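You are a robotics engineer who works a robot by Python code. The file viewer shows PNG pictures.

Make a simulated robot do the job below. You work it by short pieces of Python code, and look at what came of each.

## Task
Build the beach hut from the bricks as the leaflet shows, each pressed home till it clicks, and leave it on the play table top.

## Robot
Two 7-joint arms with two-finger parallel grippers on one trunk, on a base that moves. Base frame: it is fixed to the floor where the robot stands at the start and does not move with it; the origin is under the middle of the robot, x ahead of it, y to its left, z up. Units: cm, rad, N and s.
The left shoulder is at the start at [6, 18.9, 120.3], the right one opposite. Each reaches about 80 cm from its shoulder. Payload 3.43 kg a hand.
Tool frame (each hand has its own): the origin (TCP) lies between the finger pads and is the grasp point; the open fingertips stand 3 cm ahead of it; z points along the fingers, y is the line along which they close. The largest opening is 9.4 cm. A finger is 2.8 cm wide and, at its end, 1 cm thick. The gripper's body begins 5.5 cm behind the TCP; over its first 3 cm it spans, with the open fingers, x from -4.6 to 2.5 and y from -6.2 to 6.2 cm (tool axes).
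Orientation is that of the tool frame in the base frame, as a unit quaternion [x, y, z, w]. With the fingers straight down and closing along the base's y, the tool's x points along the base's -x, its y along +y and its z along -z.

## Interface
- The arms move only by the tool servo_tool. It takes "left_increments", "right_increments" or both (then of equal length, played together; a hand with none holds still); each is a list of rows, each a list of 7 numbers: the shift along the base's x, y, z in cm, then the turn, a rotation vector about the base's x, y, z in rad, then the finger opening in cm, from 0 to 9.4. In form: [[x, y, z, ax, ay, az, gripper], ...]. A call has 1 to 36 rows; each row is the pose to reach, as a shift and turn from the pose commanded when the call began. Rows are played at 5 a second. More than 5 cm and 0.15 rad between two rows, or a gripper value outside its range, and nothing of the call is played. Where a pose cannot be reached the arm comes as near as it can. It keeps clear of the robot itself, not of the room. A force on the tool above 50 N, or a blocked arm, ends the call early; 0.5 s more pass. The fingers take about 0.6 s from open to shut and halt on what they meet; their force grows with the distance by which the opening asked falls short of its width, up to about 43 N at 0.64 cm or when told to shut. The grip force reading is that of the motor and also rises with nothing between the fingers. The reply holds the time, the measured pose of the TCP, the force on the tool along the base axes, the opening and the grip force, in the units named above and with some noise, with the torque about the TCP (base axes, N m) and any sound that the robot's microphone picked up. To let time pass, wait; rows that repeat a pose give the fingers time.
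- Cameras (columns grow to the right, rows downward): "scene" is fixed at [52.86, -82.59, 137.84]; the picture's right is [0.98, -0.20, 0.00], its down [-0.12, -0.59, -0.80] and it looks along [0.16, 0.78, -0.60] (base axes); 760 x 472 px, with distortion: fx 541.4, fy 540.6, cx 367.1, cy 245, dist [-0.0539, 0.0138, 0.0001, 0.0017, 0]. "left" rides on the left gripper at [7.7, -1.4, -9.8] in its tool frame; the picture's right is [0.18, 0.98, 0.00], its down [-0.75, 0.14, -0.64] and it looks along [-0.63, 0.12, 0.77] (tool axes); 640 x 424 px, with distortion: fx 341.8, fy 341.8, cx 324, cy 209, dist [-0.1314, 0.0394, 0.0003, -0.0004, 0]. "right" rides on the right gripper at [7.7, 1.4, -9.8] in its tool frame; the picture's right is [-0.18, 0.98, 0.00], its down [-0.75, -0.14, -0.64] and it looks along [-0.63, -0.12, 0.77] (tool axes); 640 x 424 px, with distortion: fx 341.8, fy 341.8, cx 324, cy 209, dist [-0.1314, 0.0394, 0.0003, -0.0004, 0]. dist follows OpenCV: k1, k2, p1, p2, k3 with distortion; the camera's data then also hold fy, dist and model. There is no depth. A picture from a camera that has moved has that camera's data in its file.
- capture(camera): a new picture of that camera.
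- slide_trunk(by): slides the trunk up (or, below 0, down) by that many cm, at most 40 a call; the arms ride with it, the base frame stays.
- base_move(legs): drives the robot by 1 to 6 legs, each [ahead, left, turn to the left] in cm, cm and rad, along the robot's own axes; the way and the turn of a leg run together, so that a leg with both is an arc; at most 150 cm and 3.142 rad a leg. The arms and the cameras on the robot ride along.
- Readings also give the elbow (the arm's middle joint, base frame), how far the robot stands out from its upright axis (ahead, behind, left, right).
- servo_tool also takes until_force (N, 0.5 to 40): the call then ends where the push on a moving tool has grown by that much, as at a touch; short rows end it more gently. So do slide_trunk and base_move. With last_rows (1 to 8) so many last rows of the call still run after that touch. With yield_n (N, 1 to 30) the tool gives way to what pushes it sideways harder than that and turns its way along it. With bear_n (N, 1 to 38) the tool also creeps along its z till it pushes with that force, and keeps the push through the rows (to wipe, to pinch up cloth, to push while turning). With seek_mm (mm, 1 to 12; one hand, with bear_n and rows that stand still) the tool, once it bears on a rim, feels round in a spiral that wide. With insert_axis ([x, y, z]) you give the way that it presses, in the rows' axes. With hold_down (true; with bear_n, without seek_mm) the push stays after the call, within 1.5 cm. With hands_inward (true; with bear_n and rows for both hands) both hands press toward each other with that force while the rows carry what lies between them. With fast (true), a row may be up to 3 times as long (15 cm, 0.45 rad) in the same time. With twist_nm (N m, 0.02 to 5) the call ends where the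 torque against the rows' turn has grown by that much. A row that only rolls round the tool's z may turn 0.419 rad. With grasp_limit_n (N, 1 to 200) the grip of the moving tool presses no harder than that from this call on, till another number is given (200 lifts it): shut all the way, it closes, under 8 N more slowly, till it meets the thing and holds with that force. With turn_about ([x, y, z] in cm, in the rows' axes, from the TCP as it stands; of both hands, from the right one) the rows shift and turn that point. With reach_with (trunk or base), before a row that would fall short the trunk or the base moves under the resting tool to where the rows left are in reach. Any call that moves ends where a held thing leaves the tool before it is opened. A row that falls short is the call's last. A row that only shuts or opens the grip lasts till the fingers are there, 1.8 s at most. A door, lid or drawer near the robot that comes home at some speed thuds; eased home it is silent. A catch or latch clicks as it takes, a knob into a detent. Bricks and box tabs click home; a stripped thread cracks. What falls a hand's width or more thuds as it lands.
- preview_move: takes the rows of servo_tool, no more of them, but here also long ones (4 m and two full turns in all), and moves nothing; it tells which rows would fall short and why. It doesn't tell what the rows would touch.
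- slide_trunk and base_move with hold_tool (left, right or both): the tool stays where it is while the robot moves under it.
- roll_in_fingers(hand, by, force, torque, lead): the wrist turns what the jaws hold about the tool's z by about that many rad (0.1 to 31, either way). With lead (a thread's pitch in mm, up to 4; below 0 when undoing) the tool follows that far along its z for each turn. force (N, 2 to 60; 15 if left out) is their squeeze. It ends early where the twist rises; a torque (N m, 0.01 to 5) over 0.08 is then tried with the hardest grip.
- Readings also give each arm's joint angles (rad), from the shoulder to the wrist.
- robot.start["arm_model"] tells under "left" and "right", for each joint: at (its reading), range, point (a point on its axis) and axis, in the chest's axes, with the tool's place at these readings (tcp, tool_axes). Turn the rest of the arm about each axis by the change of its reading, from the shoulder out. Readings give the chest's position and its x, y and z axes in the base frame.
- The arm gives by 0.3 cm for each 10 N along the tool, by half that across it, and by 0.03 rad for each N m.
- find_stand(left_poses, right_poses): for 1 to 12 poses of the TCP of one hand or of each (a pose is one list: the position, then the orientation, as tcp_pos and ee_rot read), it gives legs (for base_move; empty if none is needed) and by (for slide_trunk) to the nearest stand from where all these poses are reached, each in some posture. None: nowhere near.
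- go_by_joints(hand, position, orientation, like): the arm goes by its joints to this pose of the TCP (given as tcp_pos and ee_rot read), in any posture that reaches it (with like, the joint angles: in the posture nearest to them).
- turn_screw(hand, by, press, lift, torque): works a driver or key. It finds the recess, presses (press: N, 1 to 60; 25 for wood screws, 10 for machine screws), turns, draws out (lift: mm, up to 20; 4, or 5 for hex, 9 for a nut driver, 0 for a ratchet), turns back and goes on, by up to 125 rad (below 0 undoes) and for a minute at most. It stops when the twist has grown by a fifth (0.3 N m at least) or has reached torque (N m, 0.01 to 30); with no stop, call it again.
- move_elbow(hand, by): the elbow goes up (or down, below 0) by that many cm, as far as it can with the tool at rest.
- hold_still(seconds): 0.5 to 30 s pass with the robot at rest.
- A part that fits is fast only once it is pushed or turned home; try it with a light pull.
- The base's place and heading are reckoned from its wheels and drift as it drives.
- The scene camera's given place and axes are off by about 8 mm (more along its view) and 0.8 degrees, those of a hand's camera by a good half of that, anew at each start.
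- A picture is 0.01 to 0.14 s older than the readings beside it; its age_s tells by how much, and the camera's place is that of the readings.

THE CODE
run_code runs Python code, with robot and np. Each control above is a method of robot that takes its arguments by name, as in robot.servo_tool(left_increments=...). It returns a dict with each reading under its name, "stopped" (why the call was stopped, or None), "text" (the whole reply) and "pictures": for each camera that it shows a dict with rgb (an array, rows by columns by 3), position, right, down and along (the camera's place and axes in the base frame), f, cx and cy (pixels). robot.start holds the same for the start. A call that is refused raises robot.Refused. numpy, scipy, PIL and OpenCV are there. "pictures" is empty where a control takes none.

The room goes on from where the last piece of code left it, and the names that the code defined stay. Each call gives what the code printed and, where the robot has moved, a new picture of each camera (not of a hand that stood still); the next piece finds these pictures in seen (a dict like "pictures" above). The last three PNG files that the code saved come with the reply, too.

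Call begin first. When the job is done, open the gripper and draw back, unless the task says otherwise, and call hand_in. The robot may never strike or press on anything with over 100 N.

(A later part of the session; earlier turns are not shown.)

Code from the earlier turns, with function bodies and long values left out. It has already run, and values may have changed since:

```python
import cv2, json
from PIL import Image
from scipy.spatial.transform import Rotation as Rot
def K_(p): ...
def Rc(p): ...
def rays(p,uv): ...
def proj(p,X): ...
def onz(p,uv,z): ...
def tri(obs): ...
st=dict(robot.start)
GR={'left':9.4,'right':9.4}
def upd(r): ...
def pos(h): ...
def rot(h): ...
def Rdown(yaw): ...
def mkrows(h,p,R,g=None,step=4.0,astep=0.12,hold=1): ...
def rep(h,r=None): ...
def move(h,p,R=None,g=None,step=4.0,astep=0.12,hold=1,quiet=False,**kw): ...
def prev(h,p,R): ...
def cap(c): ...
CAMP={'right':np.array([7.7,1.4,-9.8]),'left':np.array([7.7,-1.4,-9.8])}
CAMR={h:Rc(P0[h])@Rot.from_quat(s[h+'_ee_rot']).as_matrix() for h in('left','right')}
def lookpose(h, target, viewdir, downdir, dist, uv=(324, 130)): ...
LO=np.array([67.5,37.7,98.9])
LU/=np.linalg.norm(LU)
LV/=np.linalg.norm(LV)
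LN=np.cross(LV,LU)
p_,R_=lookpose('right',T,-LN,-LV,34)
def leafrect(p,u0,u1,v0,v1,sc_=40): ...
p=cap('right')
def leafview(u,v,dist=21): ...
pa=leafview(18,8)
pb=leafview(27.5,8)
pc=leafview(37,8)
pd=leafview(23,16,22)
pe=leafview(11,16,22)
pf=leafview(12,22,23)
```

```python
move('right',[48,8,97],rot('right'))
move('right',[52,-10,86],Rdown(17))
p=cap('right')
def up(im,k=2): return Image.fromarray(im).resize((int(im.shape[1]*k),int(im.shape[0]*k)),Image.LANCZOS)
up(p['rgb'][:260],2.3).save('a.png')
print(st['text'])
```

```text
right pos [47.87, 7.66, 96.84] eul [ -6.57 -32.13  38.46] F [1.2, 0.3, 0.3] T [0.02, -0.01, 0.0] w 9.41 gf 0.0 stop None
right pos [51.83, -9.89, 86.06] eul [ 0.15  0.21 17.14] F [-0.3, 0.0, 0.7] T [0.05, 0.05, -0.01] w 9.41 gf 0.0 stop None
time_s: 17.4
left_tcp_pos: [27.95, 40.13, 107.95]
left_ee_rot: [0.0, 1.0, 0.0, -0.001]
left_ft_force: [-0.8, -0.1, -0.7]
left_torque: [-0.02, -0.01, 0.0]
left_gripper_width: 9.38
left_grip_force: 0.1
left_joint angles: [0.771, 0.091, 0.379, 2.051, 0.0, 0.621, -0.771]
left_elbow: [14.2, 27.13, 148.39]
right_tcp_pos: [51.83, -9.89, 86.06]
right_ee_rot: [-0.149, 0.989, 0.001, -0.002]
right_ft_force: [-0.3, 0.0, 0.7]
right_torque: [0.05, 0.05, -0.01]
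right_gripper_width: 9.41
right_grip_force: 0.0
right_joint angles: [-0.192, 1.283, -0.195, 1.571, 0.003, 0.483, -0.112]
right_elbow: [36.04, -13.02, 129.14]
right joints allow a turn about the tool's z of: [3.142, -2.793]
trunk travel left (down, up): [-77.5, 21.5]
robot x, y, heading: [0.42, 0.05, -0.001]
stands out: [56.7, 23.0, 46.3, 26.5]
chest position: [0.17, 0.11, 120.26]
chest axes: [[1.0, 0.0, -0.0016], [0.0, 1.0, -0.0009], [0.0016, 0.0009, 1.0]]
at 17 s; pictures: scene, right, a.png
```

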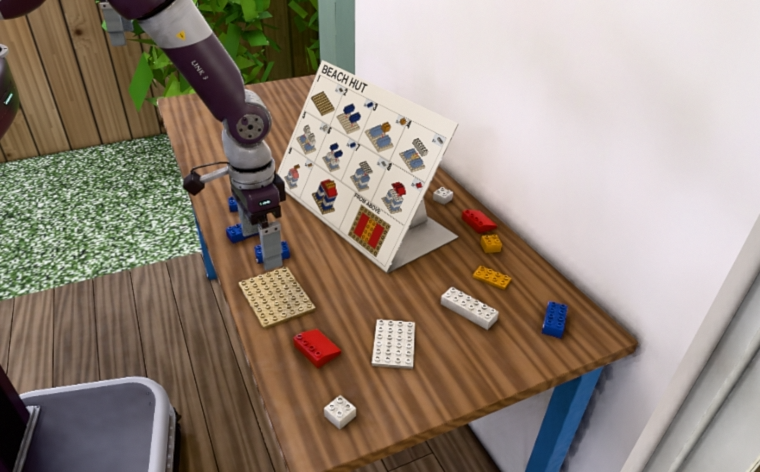

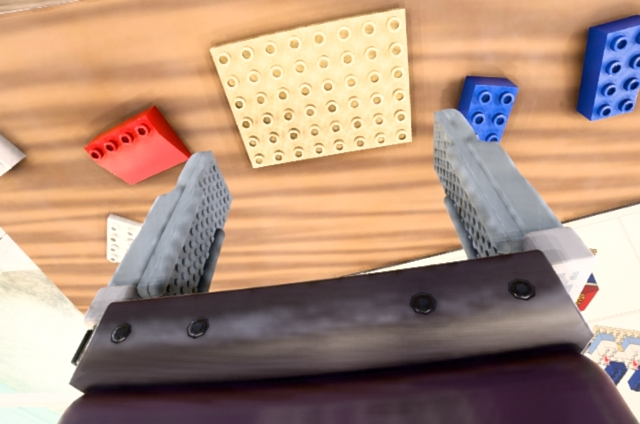

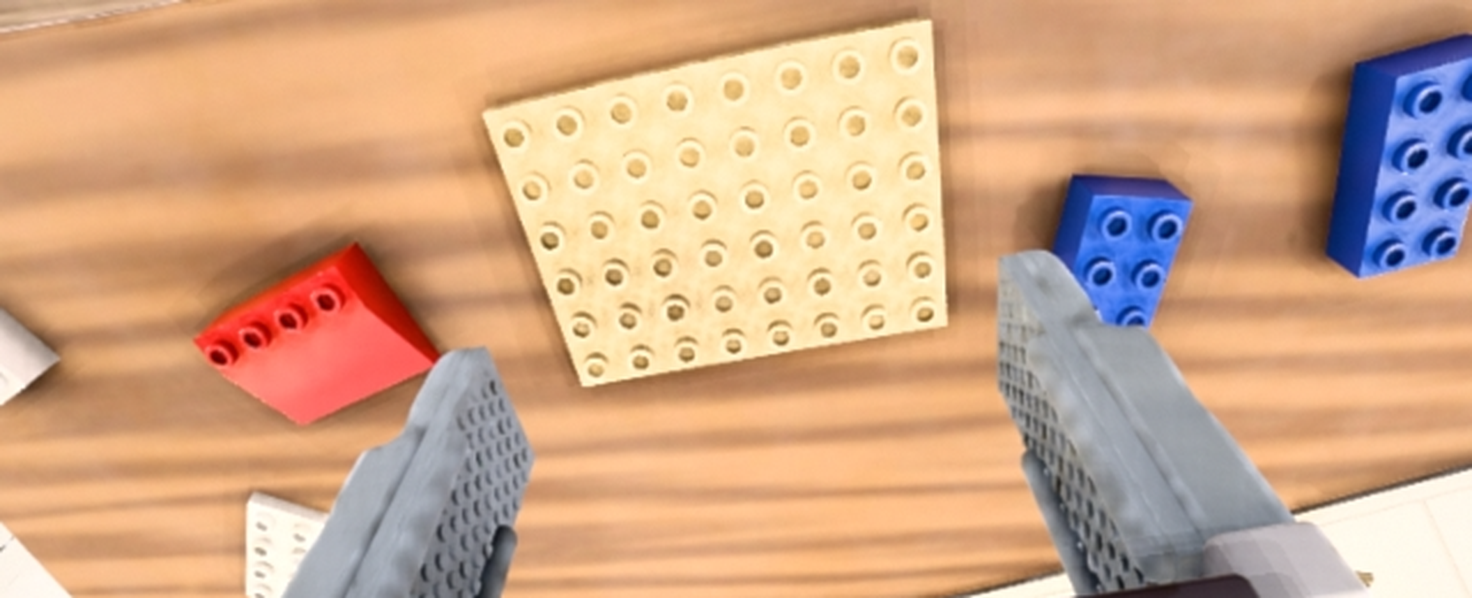

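```python
def snap(h='right',n=3):
    ps=[];P=[];Q=[];ims=[]
    for i in range(n):
        r=robot.capture(camera=h); p=r['pictures'][h]
        ps.append(p); ims.append(p['rgb'].astype(np.float32))
        if h+'_tcp_pos' in r: upd(r)
    # tool pose from the camera's nominal pose
    Rw=Rot.from_matrix([Rc(p).T for p in ps]).mean().as_matrix()
    c=np.mean([p['position'] for p in ps],0)
    q=dict(ps[-1]); q['rgb']=np.clip(np.mean(ims,0)+.5,0,255).astype(np.uint8)
    q['position']=c;q['right'],q['down'],q['along']=Rw.T
    q['tcp']=pos(h);q['quat']=rot(h).as_quat();q['all']=[(p['position'],Rc(p)) for p in ps];q['hand']=h
    q['joints']=st[h+'_joint angles']
    return q
r=robot.capture(camera='right'); print(r.keys())
q=snap(n=5)
for c,R in q['all']: print(c,np.round(Rot.from_matrix(R.T).as_euler('xyz',degrees=True),3))
for i in range(4):
    r=upd(robot.hold_still(seconds=0.5)); print(r['right_tcp_pos'],r['right_ee_rot'],r['right_ft_force'])
```

```text
dict_keys(['stopped', 'text', 'taken', 'pictures'])
[ 43.98 -10.83  95.94] [ 1.40096e+02 -1.10000e-01  9.65880e+01]
[ 43.98 -10.83  95.94] [ 1.40096e+02 -1.10000e-01  9.65880e+01]
[ 43.98 -10.83  95.94] [ 1.40096e+02 -1.10000e-01  9.65880e+01]
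[ 43.98 -10.83  95.94] [ 1.40096e+02 -1.10000e-01  9.65880e+01]
[ 43.98 -10.83  95.94] [ 1.40096e+02 -1.10000e-01  9.65880e+01]
[51.86, -9.87, 86.06] [-0.149, 0.989, 0.0, -0.001] [-0.5, 0.6, 0.2]
[51.87, -9.86, 86.06] [-0.149, 0.989, 0.0, -0.001] [0.4, 0.2, 0.7]
[51.86, -9.86, 86.07] [-0.149, 0.989, 0.0, -0.001] [0.7, -0.4, -0.8]
[51.86, -9.86, 86.07] [-0.149, 0.989, 0.0, -0.001] [0.3, 1.4, 0.4]
at 19 s; pictures: scene
```

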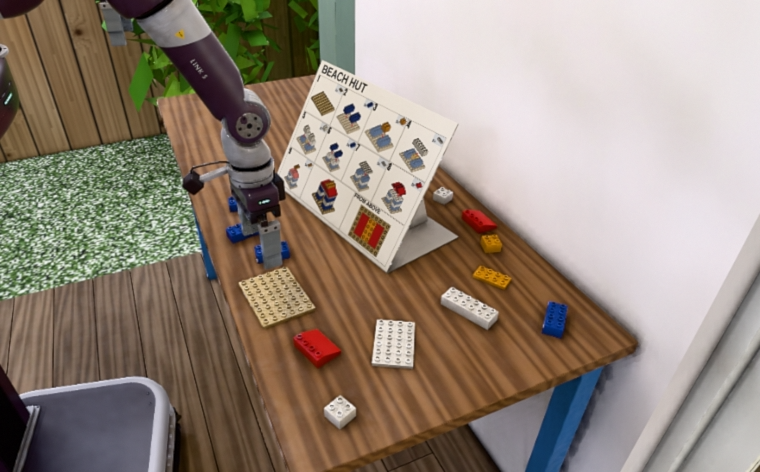

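```python
def still(t=0.5): return upd(robot.hold_still(seconds=t))
def look(h,p,R,**k):
    move(h,p,R,quiet=True,**k); still(); return snap(h,1)
C=np.array([51.7,-9.9])
V=[snap(n=1)]
def ypose(yaw,z,back=1.0,side=0,tilt=(0,0)):
    R=Rdown(yaw)*Rot.from_euler('xy',tilt,degrees=True)
    f=np.array([np.cos(np.radians(yaw)),np.sin(np.radians(yaw))]); l=np.array([-f[1],f[0]])
    return np.r_[C-back*f+side*l,z],R
for a in [(17,81.5,0.5),(-28,83,1),(-73,86,2),(-73,81.5,1),(-110,83,1),(-40,84,1,0,(12,0)),(17,85,-2,0,(0,15)),(17,83,3,0,(0,-12)),(17,92,4),(62,83,1),(107,86,2),(107,81.5,1),(140,83,1),(70,84,1,0,(-12,0)),(17,83,1)]:
    V.append(look('right',*ypose(*a)))
def sheet(ims,cols):
    ims=list(ims)
    while len(ims)%cols: ims.append(ims[0]*0)
    return np.vstack([np.hstack(ims[i:i+cols]) for i in range(0,len(ims),cols)])
Image.fromarray(sheet([cv2.resize(v['rgb'][:280],None,fx=.6,fy=.6,interpolation=cv2.INTER_AREA) for v in V],4)).save('a.png')
```

```text
right pos [53.1, -9.35, 84.74] eul [-3.25 12.93  5.98] F [-0.4, 0.5, 0.1] T [-0.03, 0.02, -0.01] w 9.41 gf 0.0 stop None
   TEXT: ['time_s: 34.2', 'right hand out of reach, approached as far as the arm can: row 8 (row 8: joint 6 at its end (1 is at the shoulder); short by 0.3 cm and 0.07 rad)', "right joints allow a turn about the tool's z of: [2.793, -3.142]"]
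at 53 s; pictures: scene, right, a.png
```

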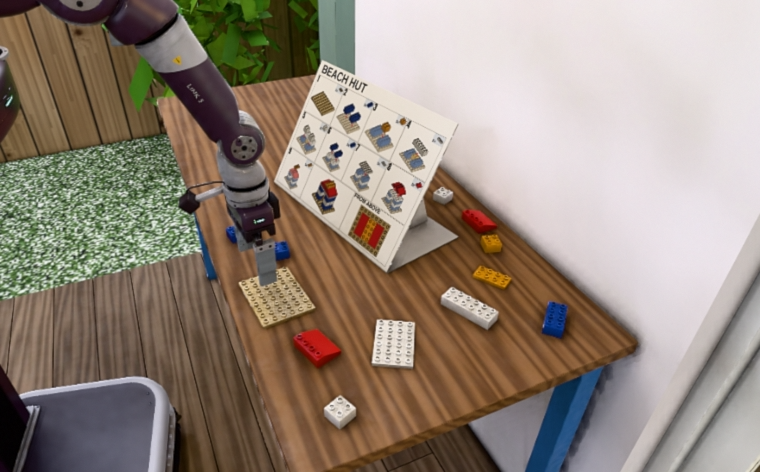

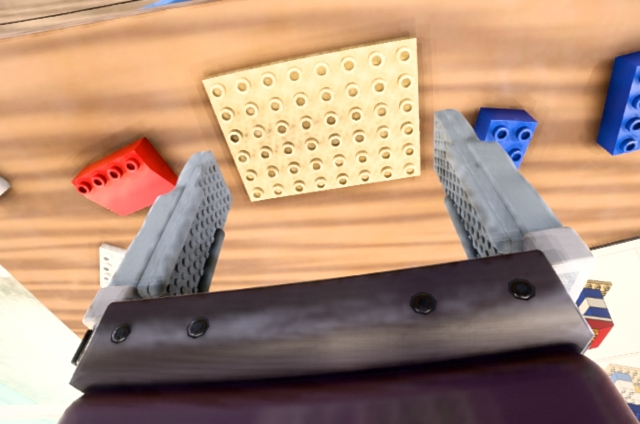

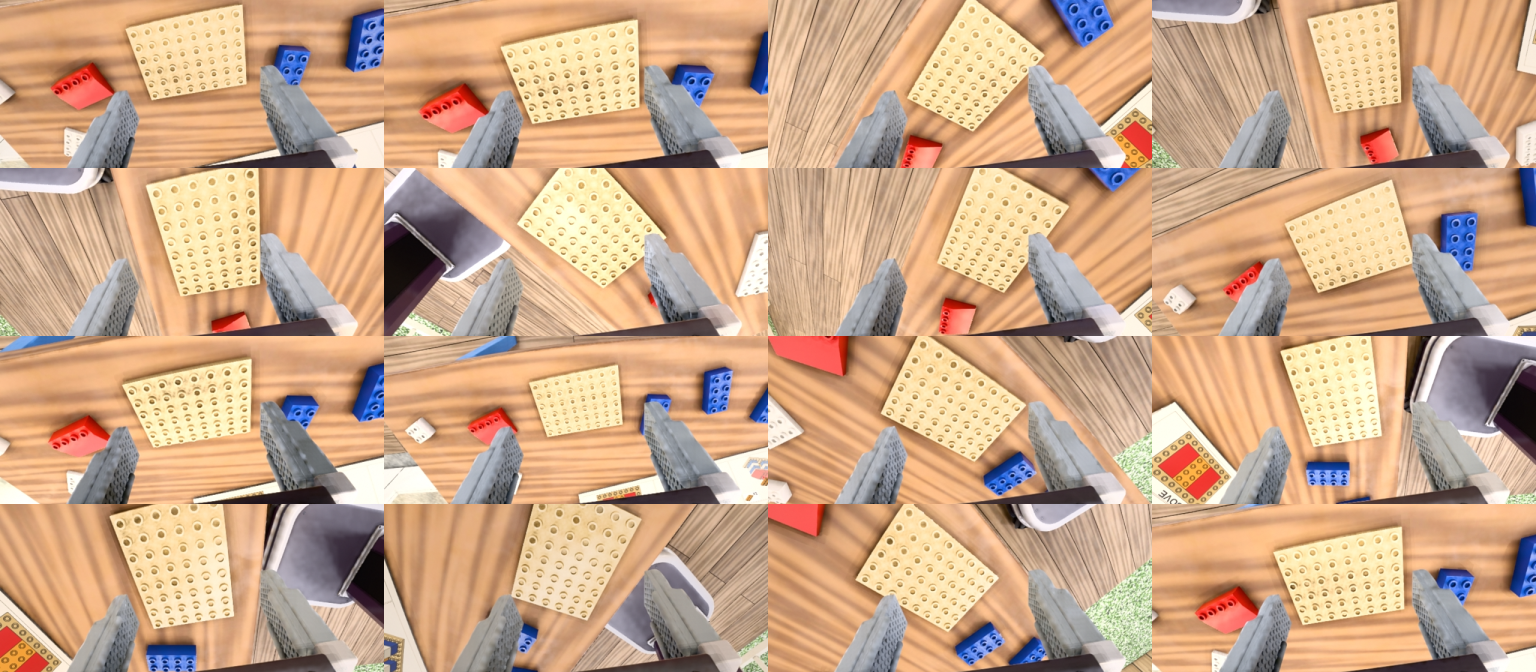

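```python
def rect(p,c,z,yaw=0,w=16,h=16,k=40):
    # image x = plate-frame a (dir yaw), image y = -b
    a=(np.arange(int(w*k))+.5)/k-w/2; b=h/2-(np.arange(int(h*k))+.5)/k
    A,B=np.meshgrid(a,b); cs,sn=np.cos(np.radians(yaw)),np.sin(np.radians(yaw))
    X=np.stack([c[0]+cs*A-sn*B,c[1]+sn*A+cs*B,A*0+z],-1)
    uv=proj(p,X.reshape(-1,3)).reshape(A.shape+(2,)).astype(np.float32)
    return cv2.remap(p['rgb'],uv[...,0],uv[...,1],cv2.INTER_CUBIC)
ims=[rect(V[i],C,74,17.4-90,16,13,40) for i in (1,4,12,8)]
for im in ims:
    for i in range(8):
        for j in range(6):
            cv2.circle(im,(int((8+(i-3.5)*1.6)*40),int((6.5+(j-2.5)*1.6)*40)),2,(255,0,0),-1)
Image.fromarray(sheet(ims,2)).save('a.png')
```

```text
at 53 s; pictures: a.png
```

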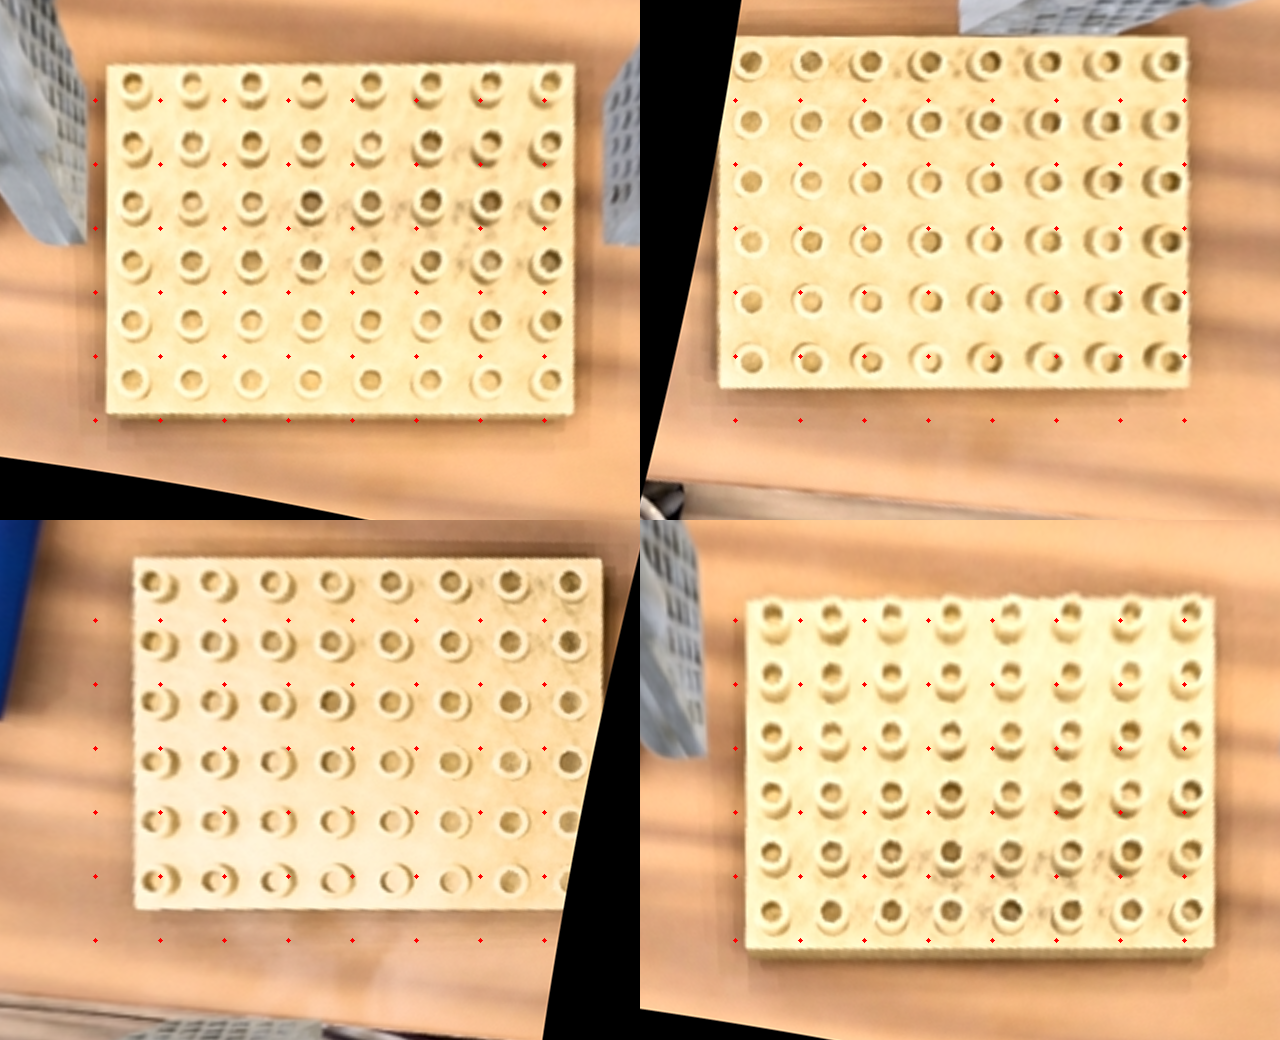

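```python
from scipy.optimize import least_squares
from scipy import ndimage as ndi
def ringk(k,ri=0.27,w=0.07):
    n=int((ri+3*w)*k)+1; y,x=np.mgrid[-n:n+1,-n:n+1]/k; r=np.hypot(x,y)
    T=(r-ri)/w*np.exp(-((r-ri)/w)**2/2)/np.maximum(r,.08)
    pos_=T>0; T[pos_]/=T[pos_].sum(); T[~pos_]/=-T[~pos_].sum()
    return T.astype(np.float32)
def subpk(S,y,x):
    dx=.5*(S[y,x-1]-S[y,x+1])/(S[y,x-1]-2*S[y,x]+S[y,x+1]-1e-9); dy=.5*(S[y-1,x]-S[y+1,x])/(S[y-1,x]-2*S[y,x]+S[y+1,x]-1e-9)
    return x+np.clip(dx,-1,1),y+np.clip(dy,-1,1)
def toolpose(p):
    h=p['hand']; Rt=Rc(p).T@CAMR[h]; return p['position']-Rt@CAMP[h],Rt
# refine nominal camera-in-tool
CAMR['right']=Rot.from_matrix([Rc(v)@Rot.from_quat(v['quat']).as_matrix() for v in V]).mean().as_matrix()
CAMP['right']=np.mean([(v['position']-v['tcp'])@(Rc(v).T@CAMR['right']) for v in V],0); print(CAMP['right'],np.std([(v['position']-v['tcp'])@(Rc(v).T@CAMR['right']) for v in V],0))
OBS=[];dbg=[]
yaw=17.4-90;cs,sn=np.cos(np.radians(yaw)),np.sin(np.radians(yaw))
for vi,v in enumerate(V):
    k=40;im=rect(v,C,74,yaw,18,16,k); g=im[...,2].astype(np.float32)
    S=cv2.filter2D(g,-1,ringk(k,0.26))
    # coarse grid search
    best=None; Ss=cv2.GaussianBlur(np.clip(S,0,15),(0,0),2.0)
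    for pt in np.arange(1.46,1.56,0.01):
        acc=np.zeros((161,161))
        for i in range(8):
            for j in range(6):
                x=int(round((9+(i-3.5)*pt)*k));y=int(round((8+(j-2.5)*pt)*k))
                acc+=Ss[y-80:y+81,x-80:x+81]
        m=np.unravel_index(acc.argmax(),acc.shape)
        if best is None or acc.max()>best[0]: best=(acc.max(),pt,m[1]-80,m[0]-80)
    _,pt,ox,oy=best
    for i in range(8):
        for j in range(6):
            x=int(round((9+(i-3.5)*pt)*k))+ox;y=int(round((8+(j-2.5)*pt)*k))+oy
            W=S[y-7:y+8,x-7:x+8];m=np.unravel_index(W.argmax(),W.shape)
            if min(m)==0 or max(m)==14 or W.max()<6: continue
            if im[y-20:y+21,x-20:x+21].max(2).min()<30 or (im[y-18:y+19,x-18:x+19,0].astype(int)-im[y-18:y+19,x-18:x+19,2]).min()<3: continue
            xx,yy=subpk(S,y-7+m[0],x-7+m[1])
            a=(xx+.5)/k-9;b=8-(yy+.5)/k
            uv=proj(v,[C[0]+cs*a-sn*b,C[1]+sn*a+cs*b,74])[0]
            OBS.append((vi,i-3.5,2.5-j,*uv)); cv2.circle(im,(int(xx),int(yy)),4,(255,0,0),-1)
    dbg.append(cv2.resize(im,None,fx=.45,fy=.45,interpolation=cv2.INTER_AREA)); print(vi,round(pt,2),ox,oy,sum(o[0]==vi for o in OBS))
OBS=np.array(OBS)
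Image.fromarray(sheet(dbg,4)).save('a.png')
def corr(p,cal):
    # cal: rotvec (camera axes), shift (camera axes)
    q=dict(p); R=Rc(p); Rn=Rot.from_rotvec(cal[:3]).as_matrix().T@R
    q['right'],q['down'],q['along']=Rn; q['position']=p['position']+cal[3:6]@R
    if len(cal)>6: q['f']=p['f']*(1+cal[6]);q['fy']=p['fy']*(1+cal[6])
    return q
def res(x):
    cal=x[:6];cx,cy,z,yw,pt,tx,ty=x[6:13];out=[]
    Rp=Rot.from_euler('xyz',[tx,ty,yw],degrees=True)
    for vi,v in enumerate(V):
        o=OBS[OBS[:,0]==vi]
        X=Rp.apply(np.c_[o[:,1:3]*pt,0*o[:,0]])+[cx,cy,z]
        out.append(proj(corr(v,cal),X)-o[:,3:5])
    return np.vstack(out).ravel()
sol=least_squares(res,np.r_[np.zeros(6),52.4,-10,73.5,yaw,1.55,0,0],loss='soft_l1',f_scale=.5)
print(np.round(sol.x,4)); e=res(sol.x).reshape(-1,2)
for vi in range(len(V)): print(vi,np.round(e[OBS[:,0]==vi].mean(0),2),np.round(e[OBS[:,0]==vi].std(0),2))
```

```text
[ 7.74256745  1.46851112 -9.7465574 ] [0.06976986 0.11858456 0.06103836]
0 1.52 20 -39 48
1 1.5 21 -31 48
2 1.5 5 -32 47
3 1.52 2 -49 48
4 1.5 2 -48 47
5 1.5 4 -61 43
6 1.51 3 -42 45
7 1.53 21 -41 48
8 1.5 21 -20 48
9 1.54 21 -36 48
10 1.51 33 -36 48
11 1.53 35 -47 48
12 1.51 38 -49 45
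13 1.51 41 -57 43
14 1.52 35 -47 47
15 1.52 18 -36 48
[ 2.70000e-03 -1.61000e-02  2.83000e-02  2.45200e-01  9.07000e-02
 -1.81500e-01  5.30994e+01 -1.00886e+01  7.29093e+01 -7.45096e+01
  1.60660e+00 -3.55800e-01 -4.26000e-02]
0 [-1.44 -0.25] [0.12 0.15]
1 [ 0.19 -0.03] [0.12 0.2 ]
2 [0.73 1.4 ] [0.11 0.14]
3 [0.16 0.63] [0.17 0.19]
4 [ 0.01 -0.62] [0.23 0.21]
5 [-0.1   1.09] [0.11 0.37]
6 [ 0.02 -0.06] [0.15 0.15]
7 [1.24 0.43] [0.16 0.26]
8 [ 0.28 -0.06] [0.11 0.15]
9 [ 0.09 -0.31] [0.09 0.15]
10 [-0.28  0.3 ] [0.16 0.2 ]
11 [-0.73 -0.31] [0.25 0.2 ]
12 [ 0.17 -0.31] [0.15 0.23]
13 [-1.45  2.25] [0.34 0.35]
14 [ 0.77 -0.56] [0.15 0.34]
15 [-1.14 -1.57] [0.2  0.17]
at 53 s; pictures: a.png
```

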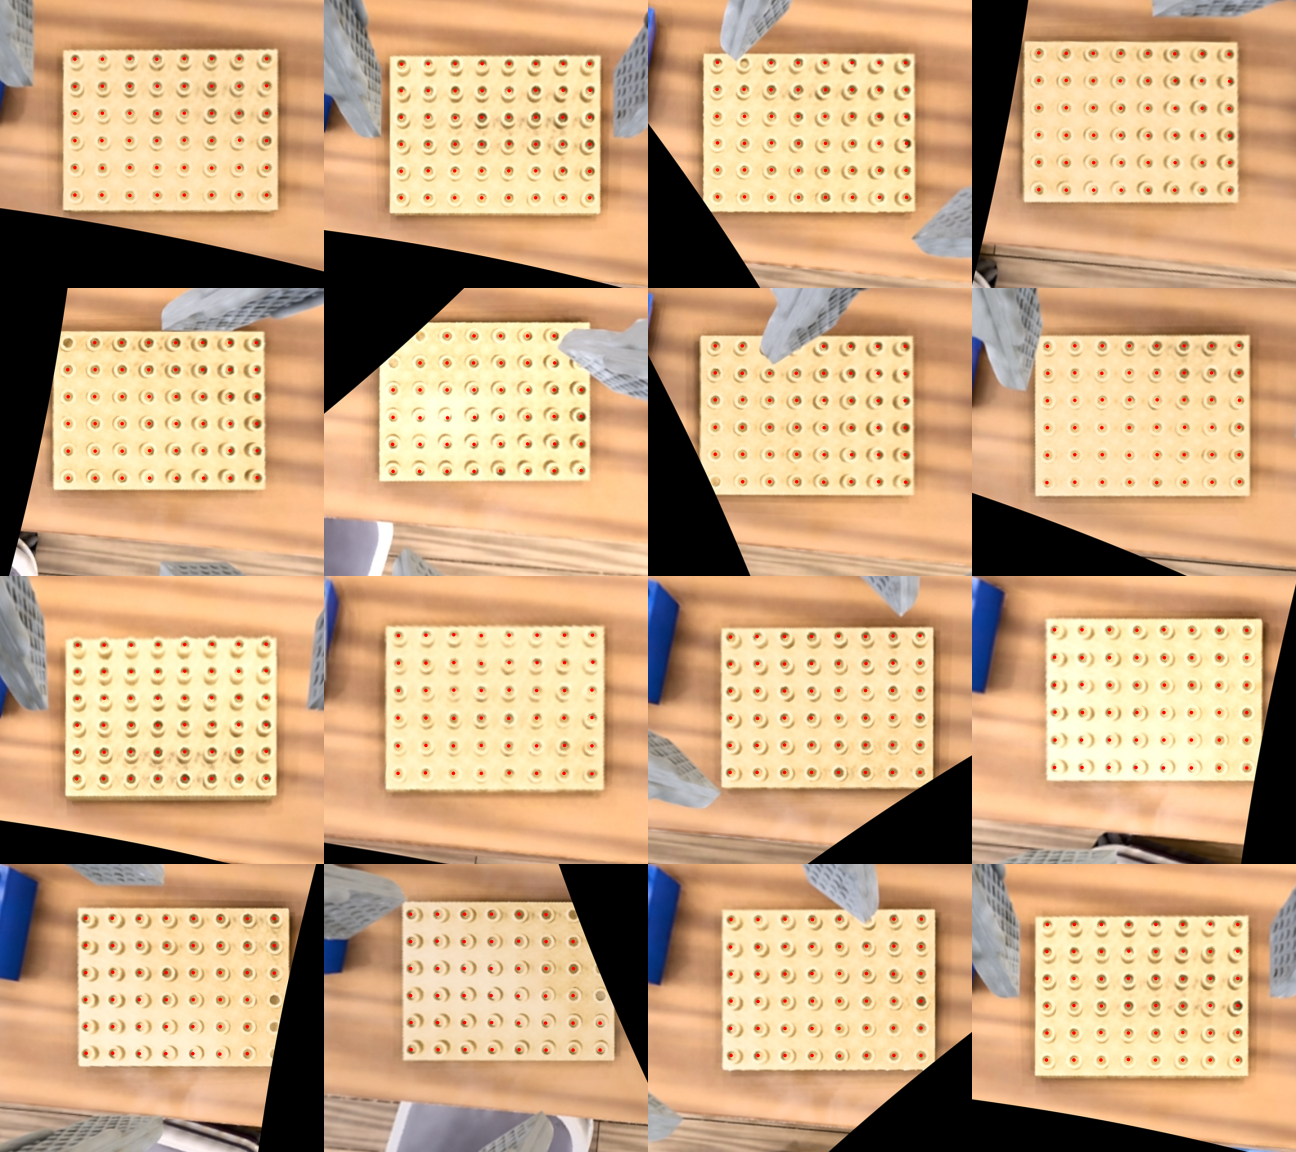

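```python
for v in V:
    Rq=Rot.from_quat(v['quat']).as_matrix(); Rt=Rc(v).T@CAMR['right']
    print(np.round((v['position']-v['tcp'])@Rt,2),np.round(v['position']-v['tcp']-Rt@np.array([7.7,1.4,-9.8]),2),np.round(np.degrees(Rot.from_matrix(Rq.T@Rt).as_rotvec()),2),v['tcp'],v['joints'])
r=robot.capture(camera='right'); print(r['text'],r['taken'])
```

```text
[ 7.73  1.53 -9.75] [-0.07  0.12 -0.05] [-0.01 -0.08 -0.12] [51.86 -9.86 86.07] [-0.194, 1.283, -0.195, 1.571, 0.002, 0.482, -0.108]
[ 7.8   1.49 -9.75] [-0.12  0.06 -0.05] [-0.04 -0.11  0.01] [ 51.33 -10.18  81.68] [-0.19, 1.377, -0.164, 1.504, 0.002, 0.422, -0.112]
[ 7.76  1.35 -9.73] [-0.08 -0.02 -0.07] [-0.09  0.04 -0.15] [50.61 -9.34 82.91] [-0.213, 1.318, -0.133, 1.543, -0.016, 0.408, 0.717]
[ 7.72  1.23 -9.85] [-0.17 -0.03  0.05] [0.07 0.07 0.05] [51.28 -7.86 86.  ] [-0.239, 1.243, -0.127, 1.552, -0.005, 0.473, 1.515]
[ 7.88  1.41 -9.75] [-0.04  0.18 -0.04] [-0.    0.01 -0.15] [51.24 -9.31 81.59] [-0.209, 1.356, -0.105, 1.459, 0.012, 0.428, 1.477]
[ 7.65  1.29 -9.59] [-0.12 -0.01 -0.21] [-0.08  0.05  0.05] [52.17 -8.7  83.09] [-0.215, 1.332, -0.103, 1.431, 0.003, 0.483, 2.131]
[ 7.73  1.43 -9.73] [-0.01  0.03 -0.08] [-0.   -0.08  0.03] [50.79 -9.22 83.94] [-0.262, 1.361, -0.105, 1.318, -0.171, 0.74, 1.096]
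[ 7.86  1.36 -9.76] [-0.16 -0.06 -0.  ] [ 0.17 -0.05  0.03] [53.11 -9.34 84.73] [-0.213, 1.456, -0.148, 1.11, -0.04, 0.955, 0.131]
[ 7.75  1.4  -9.79] [-0.04 -0.01 -0.02] [-0.04  0.08 -0.05] [ 48.71 -10.86  83.01] [-0.175, 0.869, 0.6, 1.388, 0.271, 0.08, -0.391]
[ 7.71  1.64 -9.78] [-0.08  0.23 -0.02] [-0.07  0.01  0.15] [ 47.8  -10.89  91.97] [-0.192, 0.75, 0.386, 1.524, -0.003, 0.475, -0.101]
[ 7.83  1.53 -9.8 ] [-0.18 -0.05  0.  ] [0.   0.04 0.06] [ 51.36 -10.78  83.02] [-0.173, 1.086, 0.344, 1.227, 0.014, 0.487, -0.918]
[ 7.68  1.61 -9.83] [-0.21 -0.04  0.03] [ 0.11  0.1  -0.06] [ 52.27 -11.9   86.04] [-0.15, 1.018, 0.337, 1.251, -0.007, 0.529, -1.716]
[ 7.67  1.53 -9.72] [-0.13 -0.01 -0.08] [-0.   -0.01  0.  ] [ 52.02 -10.8   81.58] [-0.173, 1.148, 0.335, 1.159, -0.002, 0.504, -1.696]
[ 7.75  1.66 -9.68] [-0.13 -0.23 -0.12] [-0.02  0.02 -0.05] [ 52.52 -10.55  83.02] [-0.175, 1.119, 0.33, 1.164, 0.0, 0.527, -2.267]
[ 7.64  1.49 -9.7 ] [-0.08  0.09 -0.08] [ 0.04 -0.02  0.01] [ 51.42 -10.91  83.98] [-0.133, 1.199, 0.25, 1.068, 0.129, 0.812, -1.189]
[ 7.72  1.54 -9.73] [-0.05  0.13 -0.07] [-0.05 -0.06  0.17] [ 50.76 -10.16  83.04] [-0.194, 1.072, 0.361, 1.243, -0.005, 0.464, -0.101]
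taken
at 53 s; pictures: none, as the robot has not moved
```

```python
CAMP['right']=np.array([7.7,1.4,-9.8])
def alt(v,mode):
    q=dict(v)
    Rt=Rot.from_quat(v['quat']).as_matrix() if mode in(1,3) else Rc(v).T@CAMR['right']
    q['right'],q['down'],q['along']=CAMR['right']@Rt.T
    if mode in(1,2): q['position']=v['tcp']+Rt@CAMP['right']
    return q
V0=list(V)
for mode in range(4):
    V=[alt(v,mode) for v in V0]
    so=least_squares(res,sol.x,loss='soft_l1',f_scale=.5); e=res(so.x).reshape(-1,2)
    m=np.array([e[OBS[:,0]==vi].mean(0) for vi in range(len(V))])
    print(mode,np.round(so.x,4),'rms of means',np.round(np.sqrt((m**2).mean(0)),2))
V=V0
# free pose per view
def res1(x,vi,cal):
    o=OBS[OBS[:,0]==vi];X=Rot.from_euler('xyz',x[3:6],degrees=True).apply(np.c_[o[:,1:3]*1.6,0*o[:,0]])+x[:3]
    return (proj(corr(V[vi],cal),X)-o[:,3:5]).ravel()
for vi in range(len(V)):
    so=least_squares(res1,[53,-10,73,0,0,-74.5],args=(vi,sol.x[:6]),loss='soft_l1',f_scale=.3); print(vi,np.round(so.x,2),np.round(so.fun.std(),2))
```

```text
0 [ 2.70000e-03 -1.61000e-02  2.83000e-02  2.45200e-01  9.07000e-02
 -1.81500e-01  5.30994e+01 -1.00886e+01  7.29093e+01 -7.45096e+01
  1.60660e+00 -3.55800e-01 -4.26000e-02] rms of means [0.75 0.88]
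1 [-3.00000e-03 -5.40000e-03  1.89000e-02  1.37700e-01 -1.02400e-01
 -1.77100e-01  5.31871e+01 -1.00446e+01  7.28362e+01 -7.37392e+01
  1.61280e+00 -3.25000e-01  8.20000e-03] rms of means [0.93 1.03]
2 [-5.40000e-03 -2.00000e-03  1.68000e-02  7.40000e-02 -1.50600e-01
 -2.86400e-01  5.32049e+01 -1.00405e+01  7.27785e+01 -7.35089e+01
  1.62390e+00 -2.46500e-01  2.96000e-02] rms of means [0.83 1.02]
3 [ 6.90000e-03 -2.25000e-02  3.25000e-02  3.55600e-01  1.76900e-01
  3.83000e-02  5.30676e+01 -1.00955e+01  7.30342e+01 -7.49043e+01
  1.58330e+00 -3.77600e-01 -1.33700e-01] rms of means [0.77 0.81]
0 [ 5.307e+01 -9.990e+00  7.302e+01 -6.800e-01 -5.000e-02 -7.449e+01] 0.1
1 [ 5.308e+01 -1.010e+01  7.296e+01 -6.000e-01 -4.000e-02 -7.460e+01] 0.09
2 [ 52.98 -10.06  72.93  -0.4    0.38 -74.52] 0.08
3 [ 53.07 -10.    73.01  -0.3    0.65 -74.6 ] 0.11
4 [ 53.08 -10.05  73.08  -0.23   0.59 -74.43] 0.08
5 [ 53.14 -10.02  72.94   0.2    0.67 -74.5 ] 0.16
6 [ 53.07 -10.04  73.04  -0.21   0.16 -74.56] 0.1
7 [ 53.03 -10.15  73.05  -0.58  -0.37 -74.44] 0.13
8 [ 53.05 -10.12  72.99  -0.49   0.26 -74.42] 0.07
9 [ 53.07 -10.1   73.05  -0.34  -0.16 -74.62] 0.11
10 [ 53.03 -10.13  73.03  -0.23  -0.37 -74.49] 0.08
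11 [ 53.04 -10.16  73.14  -0.38  -0.53 -74.56] 0.12
12 [ 53.1  -10.12  73.02  -0.18  -0.52 -74.61] 0.13
13 [ 53.14 -10.3   73.03   0.2   -0.68 -74.51] 0.17
14 [ 53.14 -10.13  73.03  -0.45  -0.67 -74.42] 0.09
15 [ 5.312e+01 -1.001e+01  7.308e+01 -5.300e-01 -7.000e-02 -7.459e+01] 0.09
at 53 s; pictures: none, as the robot has not moved
```

```python
# camera pose in plate frame per view (PnP), checking intrinsics too
def pnp(vi,intr=(0,0,0)):
    o=OBS[OBS[:,0]==vi];X=np.c_[o[:,1:3]*1.6,0*o[:,0]]
    K=K_(V[vi]);K[0,0]*=1+intr[0];K[1,1]*=1+intr[0];K[0,2]+=intr[1];K[1,2]+=intr[2]
    ok,rv,tv=cv2.solvePnP(X,o[:,3:5].copy(),K,np.array(V[vi]['dist']),flags=cv2.SOLVEPNP_IPPE)
    rv,tv=cv2.solvePnPRefineLM(X,o[:,3:5].copy(),K,np.array(V[vi]['dist']),rv,tv)
    e=cv2.projectPoints(X,rv,tv,K,np.array(V[vi]['dist']))[0].reshape(-1,2)-o[:,3:5]
    return Rot.from_rotvec(rv.ravel()).as_matrix(),tv.ravel(),e
so=least_squares(lambda x:np.concatenate([pnp(i,x)[2].ravel() for i in range(len(V))]),[0,0,0],diff_step=None,x_scale=[.01,1,1],jac='3-point')
print('intr',so.x,so.fun.std(),np.concatenate([pnp(i)[2].ravel() for i in range(len(V))]).std())
PN=[pnp(i) for i in range(len(V))]
def he(x,mode,full=False):
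    out=[];Rp=Rot.from_euler('xyz',x[9:12],degrees=True).as_matrix()
    for v,(R,t,_) in zip(V,PN):
        q=corr(alt(v,mode),x[:6]); Rw=Rc(q).T
        Xw=q['position']+Rw@t
        out.append(np.r_[(Xw-x[6:9])/0.05,np.degrees(Rot.from_matrix(Rw@R@Rp.T).as_rotvec())/0.1])
    return np.array(out) if full else np.concatenate(out)
for mode in range(4):
    so=least_squares(he,np.r_[sol.x[:6],53,-10,73,0,0,-74.5],args=(mode,))
    print(mode,np.round(so.x,4),np.round(he(so.x,mode,True).std(0)*[.05,.05,.05,.1,.1,.1],3))
    if mode in(0,2): print(np.round(he(so.x,mode,True)*[.05,.05,.05,.1,.1,.1],2))
```

```text
intr [-0.00334048 -0.89069477 -1.4383904 ] 0.1106610032409382 0.11153142825460767
0 [-5.90000e-03  3.00000e-04  1.23000e-02 -1.79000e-02 -7.09000e-02
 -1.74200e-01  5.31079e+01 -1.00552e+01  7.30006e+01 -9.19000e-02
 -4.10000e-03 -7.32256e+01] [0.052 0.059 0.053 0.115 0.143 0.063]
[[ 0.05  0.08 -0.01 -0.02  0.08  0.04]
 [ 0.02 -0.04 -0.07  0.01 -0.01 -0.07]
 [-0.09 -0.01 -0.09  0.06 -0.06  0.01]
 [-0.01  0.01 -0.    0.08  0.19 -0.07]
 [-0.04 -0.    0.05  0.05  0.11  0.1 ]
 [ 0.01  0.03 -0.09  0.27  0.07  0.03]
 [-0.05  0.02  0.02  0.01 -0.03  0.05]
 [-0.02 -0.08  0.02 -0.09 -0.04  0.08]
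 [ 0.   -0.04 -0.02  0.07 -0.1   0.09]
 [ 0.08  0.07  0.05 -0.06 -0.28 -0.1 ]
 [-0.03 -0.01  0.    0.09 -0.19  0.04]
 [-0.09 -0.    0.11 -0.13  0.33 -0.03]
 [ 0.01  0.01 -0.02 -0.06  0.12 -0.09]
 [ 0.01 -0.16 -0.01 -0.28 -0.06  0.02]
 [ 0.09  0.05 -0.   -0.01 -0.07 -0.03]
 [ 0.07  0.07  0.06 -0.   -0.07 -0.06]]
1 [-5.70000e-03 -1.40000e-03  1.45000e-02  6.16000e-02 -1.46500e-01
 -1.02600e-01  5.31969e+01 -1.00594e+01  7.29468e+01 -1.20600e-01
 -3.50000e-03 -7.33877e+01] [0.058 0.063 0.055 0.113 0.172 0.076]
2 [-6.00000e-03  2.40000e-03  1.01000e-02  8.90000e-03 -1.62100e-01
 -8.58000e-02  5.32032e+01 -1.00480e+01  7.29267e+01 -8.75000e-02
  2.60000e-03 -7.30564e+01] [0.056 0.057 0.056 0.11  0.146 0.063]
[[ 0.01  0.01 -0.02 -0.02  0.07  0.04]
 [ 0.03 -0.05 -0.06  0.01 -0.01 -0.07]
 [-0.08  0.05 -0.07  0.05 -0.07  0.01]
 [ 0.12  0.05 -0.11  0.07  0.19 -0.07]
 [-0.04 -0.17  0.05  0.03  0.11  0.1 ]
 [ 0.08  0.02  0.07  0.26  0.07  0.03]
 [-0.12  0.02  0.03  0.02 -0.02  0.05]
 [ 0.01  0.02 -0.03 -0.06 -0.03  0.07]
 [-0.04  0.03 -0.05  0.04 -0.11  0.09]
 [ 0.05 -0.09  0.02 -0.05 -0.28 -0.1 ]
 [ 0.    0.06 -0.05  0.09 -0.19  0.04]
 [-0.03  0.02  0.03 -0.14  0.34 -0.03]
 [-0.    0.    0.01 -0.06  0.14 -0.09]
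 [ 0.    0.03  0.06 -0.28 -0.05  0.02]
 [-0.   -0.01  0.04  0.03 -0.08 -0.03]
 [ 0.01 -0.01  0.08 -0.   -0.08 -0.06]]
3 [-5.60000e-03 -3.90000e-03  1.72000e-02  4.20000e-02 -5.41000e-02
 -1.97000e-01  5.30947e+01 -1.00679e+01  7.30263e+01 -1.25400e-01
 -1.18000e-02 -7.35968e+01] [0.058 0.055 0.054 0.119 0.169 0.077]
at 53 s; pictures: none, as the robot has not moved
```

```python
CAL={'right':np.array([-0.0059,0.0003,0.0123,-0.018,-0.07,-0.174]),'left':np.zeros(6)}
C=np.array([53.1,-10.05])
V2=[]
for a in [(17,88,0,9),(17,88,0,-10),(17,88,9,-8),(17,88,9,8),(17,90,12,0)]:
    V2.append(look('right',*ypose(*a)))
Image.fromarray(sheet([v['rgb'][:280] for v in V2],2)).save('a.png')
def ctol(yaw): return np.array([[np.cos(np.radians(yaw)),-np.sin(np.radians(yaw))],[np.sin(np.radians(yaw)),np.cos(np.radians(yaw))]])
def grid(nx,ny): return np.array([((i-(nx-1)/2)*1.6,(j-(ny-1)/2)*1.6) for i in range(nx) for j in range(ny)])
def rectP(p,T,R,w,h,k=40):
    a=(np.arange(int(w*k))+.5)/k-w/2; b=h/2-(np.arange(int(h*k))+.5)/k
    A,B=np.meshgrid(a,b); X=R.apply(np.c_[A.ravel(),B.ravel(),0*A.ravel()])+T
    uv=proj(p,X).reshape(A.shape+(2,)).astype(np.float32)
    return cv2.remap(p['rgb'],uv[...,0],uv[...,1],cv2.INTER_CUBIC)
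def Rz(y): return Rot.from_euler('z',y,degrees=True)
def detect(p,G,T,R,ch=2,srch=0.6,thr=5,win=6,mask=None,dyaw=0):
    k=40;w=2*np.ceil(np.abs(G[:,0]).max()+srch+1.4);h=2*np.ceil(np.abs(G[:,1]).max()+srch+1.4)
    im=rectP(p,T,R,w,h,k); g=im.astype(np.float32); g=g[...,ch] if ch is not None else g.mean(2)
    S=cv2.filter2D(g,-1,ringk(k,0.26)); Ss=cv2.GaussianBlur(np.clip(S,0,3*thr),(0,0),1.5); n=int(srch*k)
    best=None
    for dy in (np.arange(-dyaw,dyaw+.01,1.0) if dyaw else [0]):
        Gp=G@ctol(dy).T; px=np.round((w/2+Gp[:,0])*k-.5).astype(int);py=np.round((h/2-Gp[:,1])*k-.5).astype(int)
        try: acc=sum(Ss[y-n:y+n+1,x-n:x+n+1] for x,y in zip(px,py))
        except ValueError: continue
        m=np.unravel_index(acc.argmax(),acc.shape)
        if best is None or acc.max()>best[0]: best=(acc.max(),px+m[1]-n,py+m[0]-n)
    idx=[];UV=[];im=im.copy()
    for i,(x,y) in enumerate(zip(best[1],best[2])):
        W=S[y-win:y+win+1,x-win:x+win+1];m=np.unravel_index(W.argmax(),W.shape)
        if min(m)==0 or max(m)==2*win or W.max()<thr: continue
        xx,yy=subpk(S,y-win+m[0],x-win+m[1])
        uv=proj(p,R.apply([(xx+.5)/k-w/2,h/2-(yy+.5)/k,0])+T)[0]
        if not(6<uv[0]<634 and 7<uv[1]<418): continue
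        if mask is not None and mask[int(uv[1]),int(uv[0])]: continue
        idx.append(i);UV.append(uv); cv2.circle(im,(int(round(xx)),int(round(yy))),3,(0,255,0),-1)
    return np.array(idx,int),np.array(UV).reshape(-1,2),im
FM=np.zeros((424,640),np.uint8)
cv2.fillPoly(FM,[np.array([(190,145),(218,143),(240,190),(220,290),(460,255),(436,190),(426,104),(462,100),(484,132),(508,138),(570,222),(640,240),(640,424),(0,424),(70,310),(150,190)])],1)
G86=grid(8,6);dbg=[]
for v in V2:
    idx,UV,im=detect(corr(v,CAL['right']),G86,np.r_[C,73],Rz(-73.3),mask=FM); dbg.append(cv2.resize(im,None,fx=.5,fy=.5))
    print(len(idx)); OBS=np.vstack([OBS,np.c_[np.full(len(idx),len(V)),G86[idx]/1.6,UV]]); V.append(v)
Image.fromarray(sheet(dbg,3)).save('b.png')
PN=[pnp(i) for i in range(len(V))]
for mode in range(4):
    so=least_squares(he,np.r_[sol.x[:6],53,-10,73,0,0,-74.5],args=(mode,),loss='soft_l1',f_scale=1.5)
    print(mode,np.round(so.x,4),np.round(he(so.x,mode,True).std(0)*[.05,.05,.05,.1,.1,.1],3))
    if mode in(0,): print(np.round(he(so.x,mode,True)*[.05,.05,.05,.1,.1,.1],2)[-5:])
```

```text
47
35
27
32
48
0 [-5.40000e-03  5.40000e-03  7.80000e-03 -8.02000e-02 -5.38000e-02
 -1.85200e-01  5.31144e+01 -1.00411e+01  7.30069e+01 -4.66000e-02
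  3.11000e-02 -7.28362e+01] [0.048 0.067 0.056 0.149 0.14  0.055]
[[ 0.   -0.03  0.04  0.27 -0.08  0.03]
 [ 0.05 -0.03 -0.1  -0.17 -0.19  0.04]
 [ 0.05 -0.12 -0.07 -0.16 -0.07 -0.  ]
 [-0.01 -0.04 -0.05  0.24 -0.11  0.01]
 [ 0.    0.06  0.03 -0.05 -0.1  -0.03]]
1 [-5.20000e-03  4.40000e-03  9.30000e-03 -2.16000e-02 -1.50000e-01
 -7.37000e-02  5.31977e+01 -1.00369e+01  7.29170e+01 -7.43000e-02
  2.10000e-02 -7.29419e+01] [0.08  0.056 0.064 0.152 0.19  0.068]
2 [-5.40000e-03  4.30000e-03  8.90000e-03 -2.16000e-02 -1.66800e-01
 -5.26000e-02  5.32015e+01 -1.00336e+01  7.28898e+01 -4.60000e-02
  2.49000e-02 -7.29278e+01] [0.07  0.053 0.065 0.147 0.14  0.056]
3 [-5.10000e-03  6.10000e-03  7.40000e-03 -8.68000e-02 -2.44000e-02
 -2.24800e-01  5.31085e+01 -1.00449e+01  7.30567e+01 -7.65000e-02
  2.73000e-02 -7.27984e+01] [0.063 0.069 0.053 0.157 0.189 0.068]
at 62 s; pictures: scene, right, a.png, b.png
```

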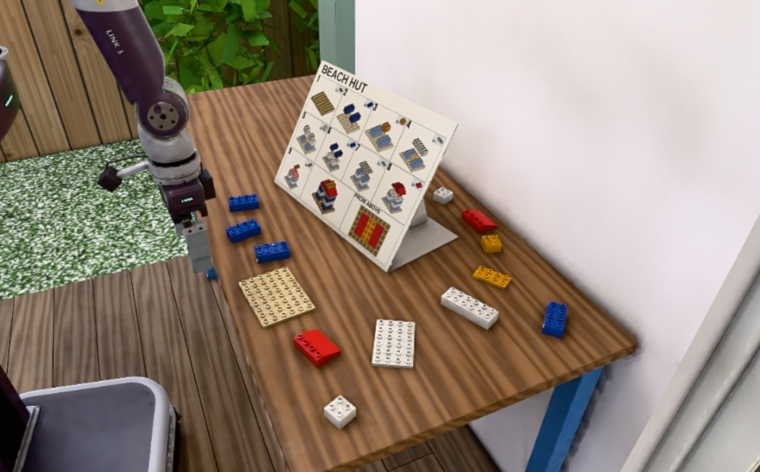

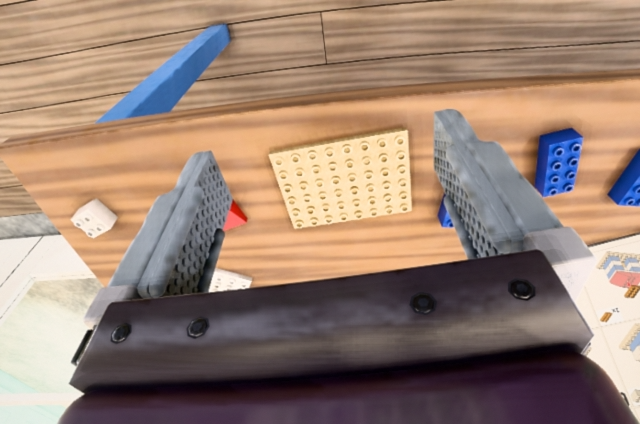

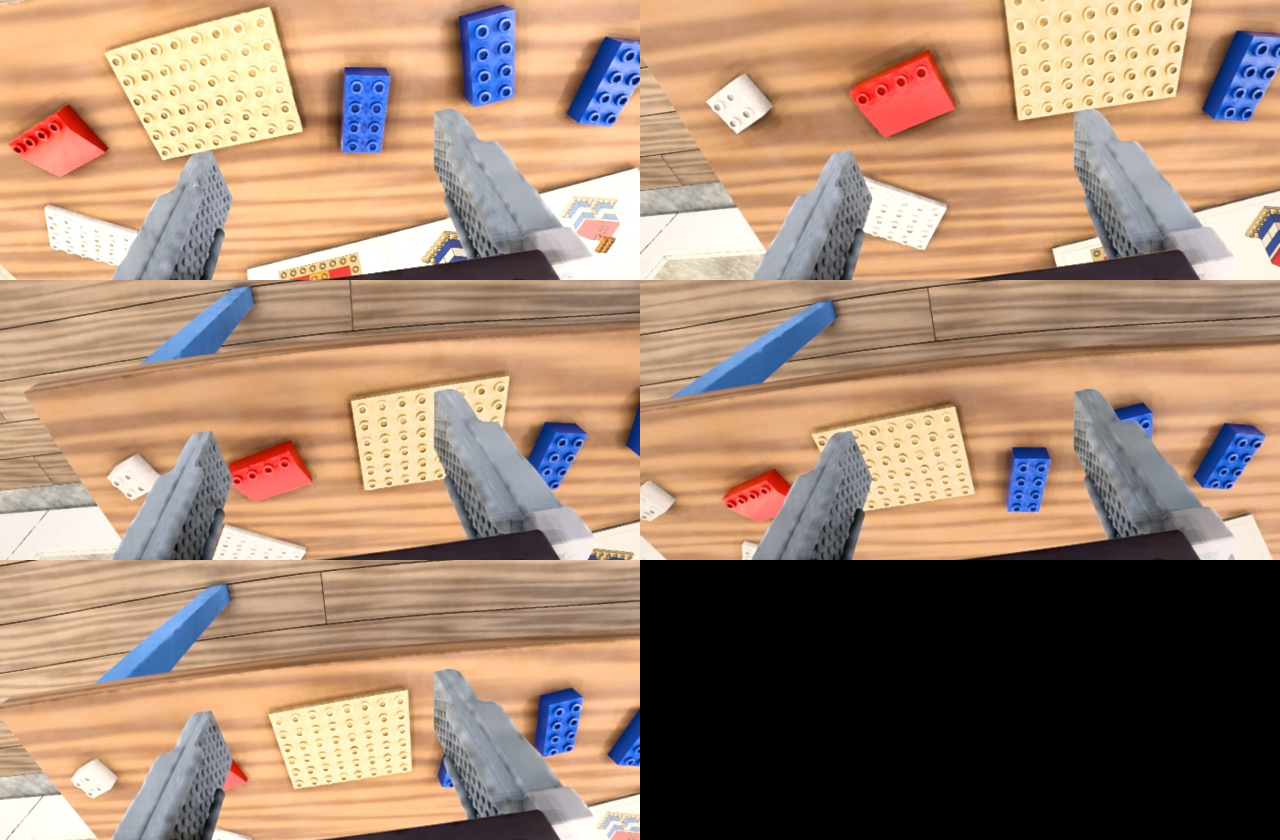

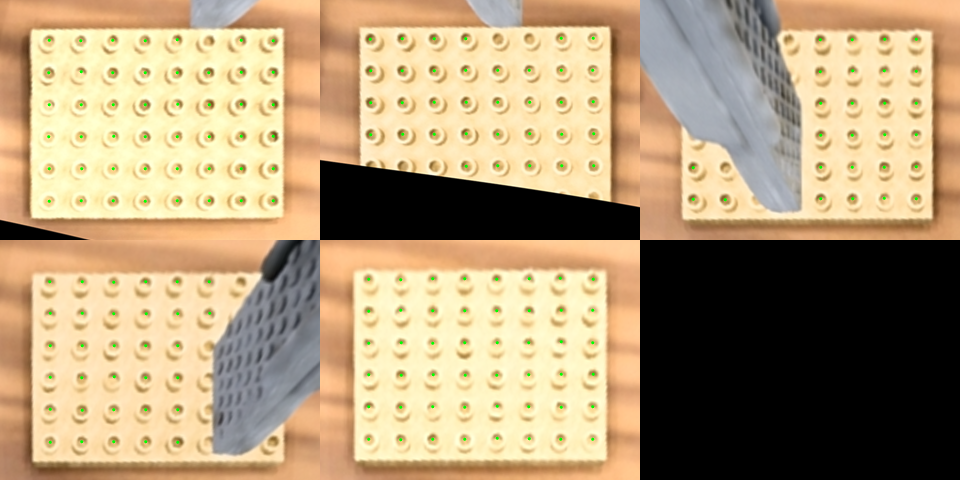

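```python
CAL['right']=np.array([-0.0054,0.0054,0.0078,-0.080,-0.054,-0.185])
def shot(h='right',n=1): return corr(snap(h,n),CAL[h])
def rel(h,rows,g=None,**kw):
    g=GR[h] if g is None else g; GR[h]=g
    rows=[[float(x) for x in (list(q)+[0,0,0])[:6]]+[float(g)] for q in rows]
    r=upd(robot.servo_tool(**{h+'_increments':rows},**kw)); return r
def extra(r): return [l for l in r['text'].split('\n') if not l.startswith(('left_','right_','chest','stands','robot x','trunk travel')) and 'joints allow' not in l]
move('right',[62,-12,82],Rdown(17),g=3.2)
move('right',[63,-12,76.2],Rdown(17)); still()
pA=shot()
r=rel('right',[(0,0,-0.06*i) for i in range(1,31)],until_force=2.5); rep('right',r); print(extra(r))
r=still(1); rep('right',r)
pB=shot()
print(toolpose(snap(n=1))[0])
move('right',pos('right')+[0,0,5])
im=np.array(up(pB['rgb'][80:280,200:460],4))
Rt=rot('right'); 
q=pB; t0=toolpose(snap(n=1))
q=shot()
for y in(-1.6,0,1.6):
    for x in (-1.4,0,1.4):
        for z in (3,):
            u=proj(q,t0[0]+t0[1]@np.array([x,y,z]))[0]; cv2.circle(im,(int((u[0]-200+.5)*4),int((u[1]-80+.5)*4)),3,(255,0,0),-1)
Image.fromarray(im).save('a.png')
```

```text
right pos [61.84, -12.36, 82.48] eul [ 0.03  0.23 16.8 ] F [1.9, 0.0, 1.6] T [0.02, 0.04, 0.0] w 3.21 gf 0.0 stop None
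   TEXT: ['time_s: 63.2', 'right hand out of reach, approached as far as the arm can: row 6 (row 6: joint 6 at its end (1 is at the shoulder); short by 0.3 cm and 0.0 rad)', "right joints allow a turn about the tool's z of: [3.142, -2.793]"]
right pos [61.6, -12.23, 81.74] eul [ 0.1  -0.13 16.91] F [0.5, -0.2, -0.6] T [0.0, 0.01, 0.02] w 3.21 gf 0.1 stop None
   TEXT: ['time_s: 64.4', 'right hand out of reach, approached as far as the arm can: row 1 (row 1: joint 6 at its end (1 is at the shoulder); short by 2.7 cm and 0.0 rad)', "right joints allow a turn about the tool's z of: [3.142, -2.793]"]
right pos [61.45, -12.04, 80.24] eul [ 0.1  -0.13 16.91] F [-0.1, 0.8, -0.2] T [-0.02, -0.01, 0.01] w 3.21 gf 0.2 stop None
['time_s: 69.6', 'right hand out of reach, approached as far as the arm can: row 22 (row 22: joint 6 at its end (1 is at the shoulder); short by 0.3 cm and 0.0 rad)']
right pos [61.45, -12.05, 80.23] eul [ 0.1  -0.13 16.91] F [0.1, -0.2, -1.3] T [-0.05, 0.01, 0.03] w 3.21 gf 0.0 stop None
[ 61.36456563 -11.9888944   80.15237392]
right pos [61.67, -11.98, 85.38] eul [ 0.1  -0.13 16.91] F [-0.3, 0.1, 0.1] T [0.0, 0.0, 0.01] w 3.21 gf 0.0 stop None
at 72 s; pictures: scene, right, a.png
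```

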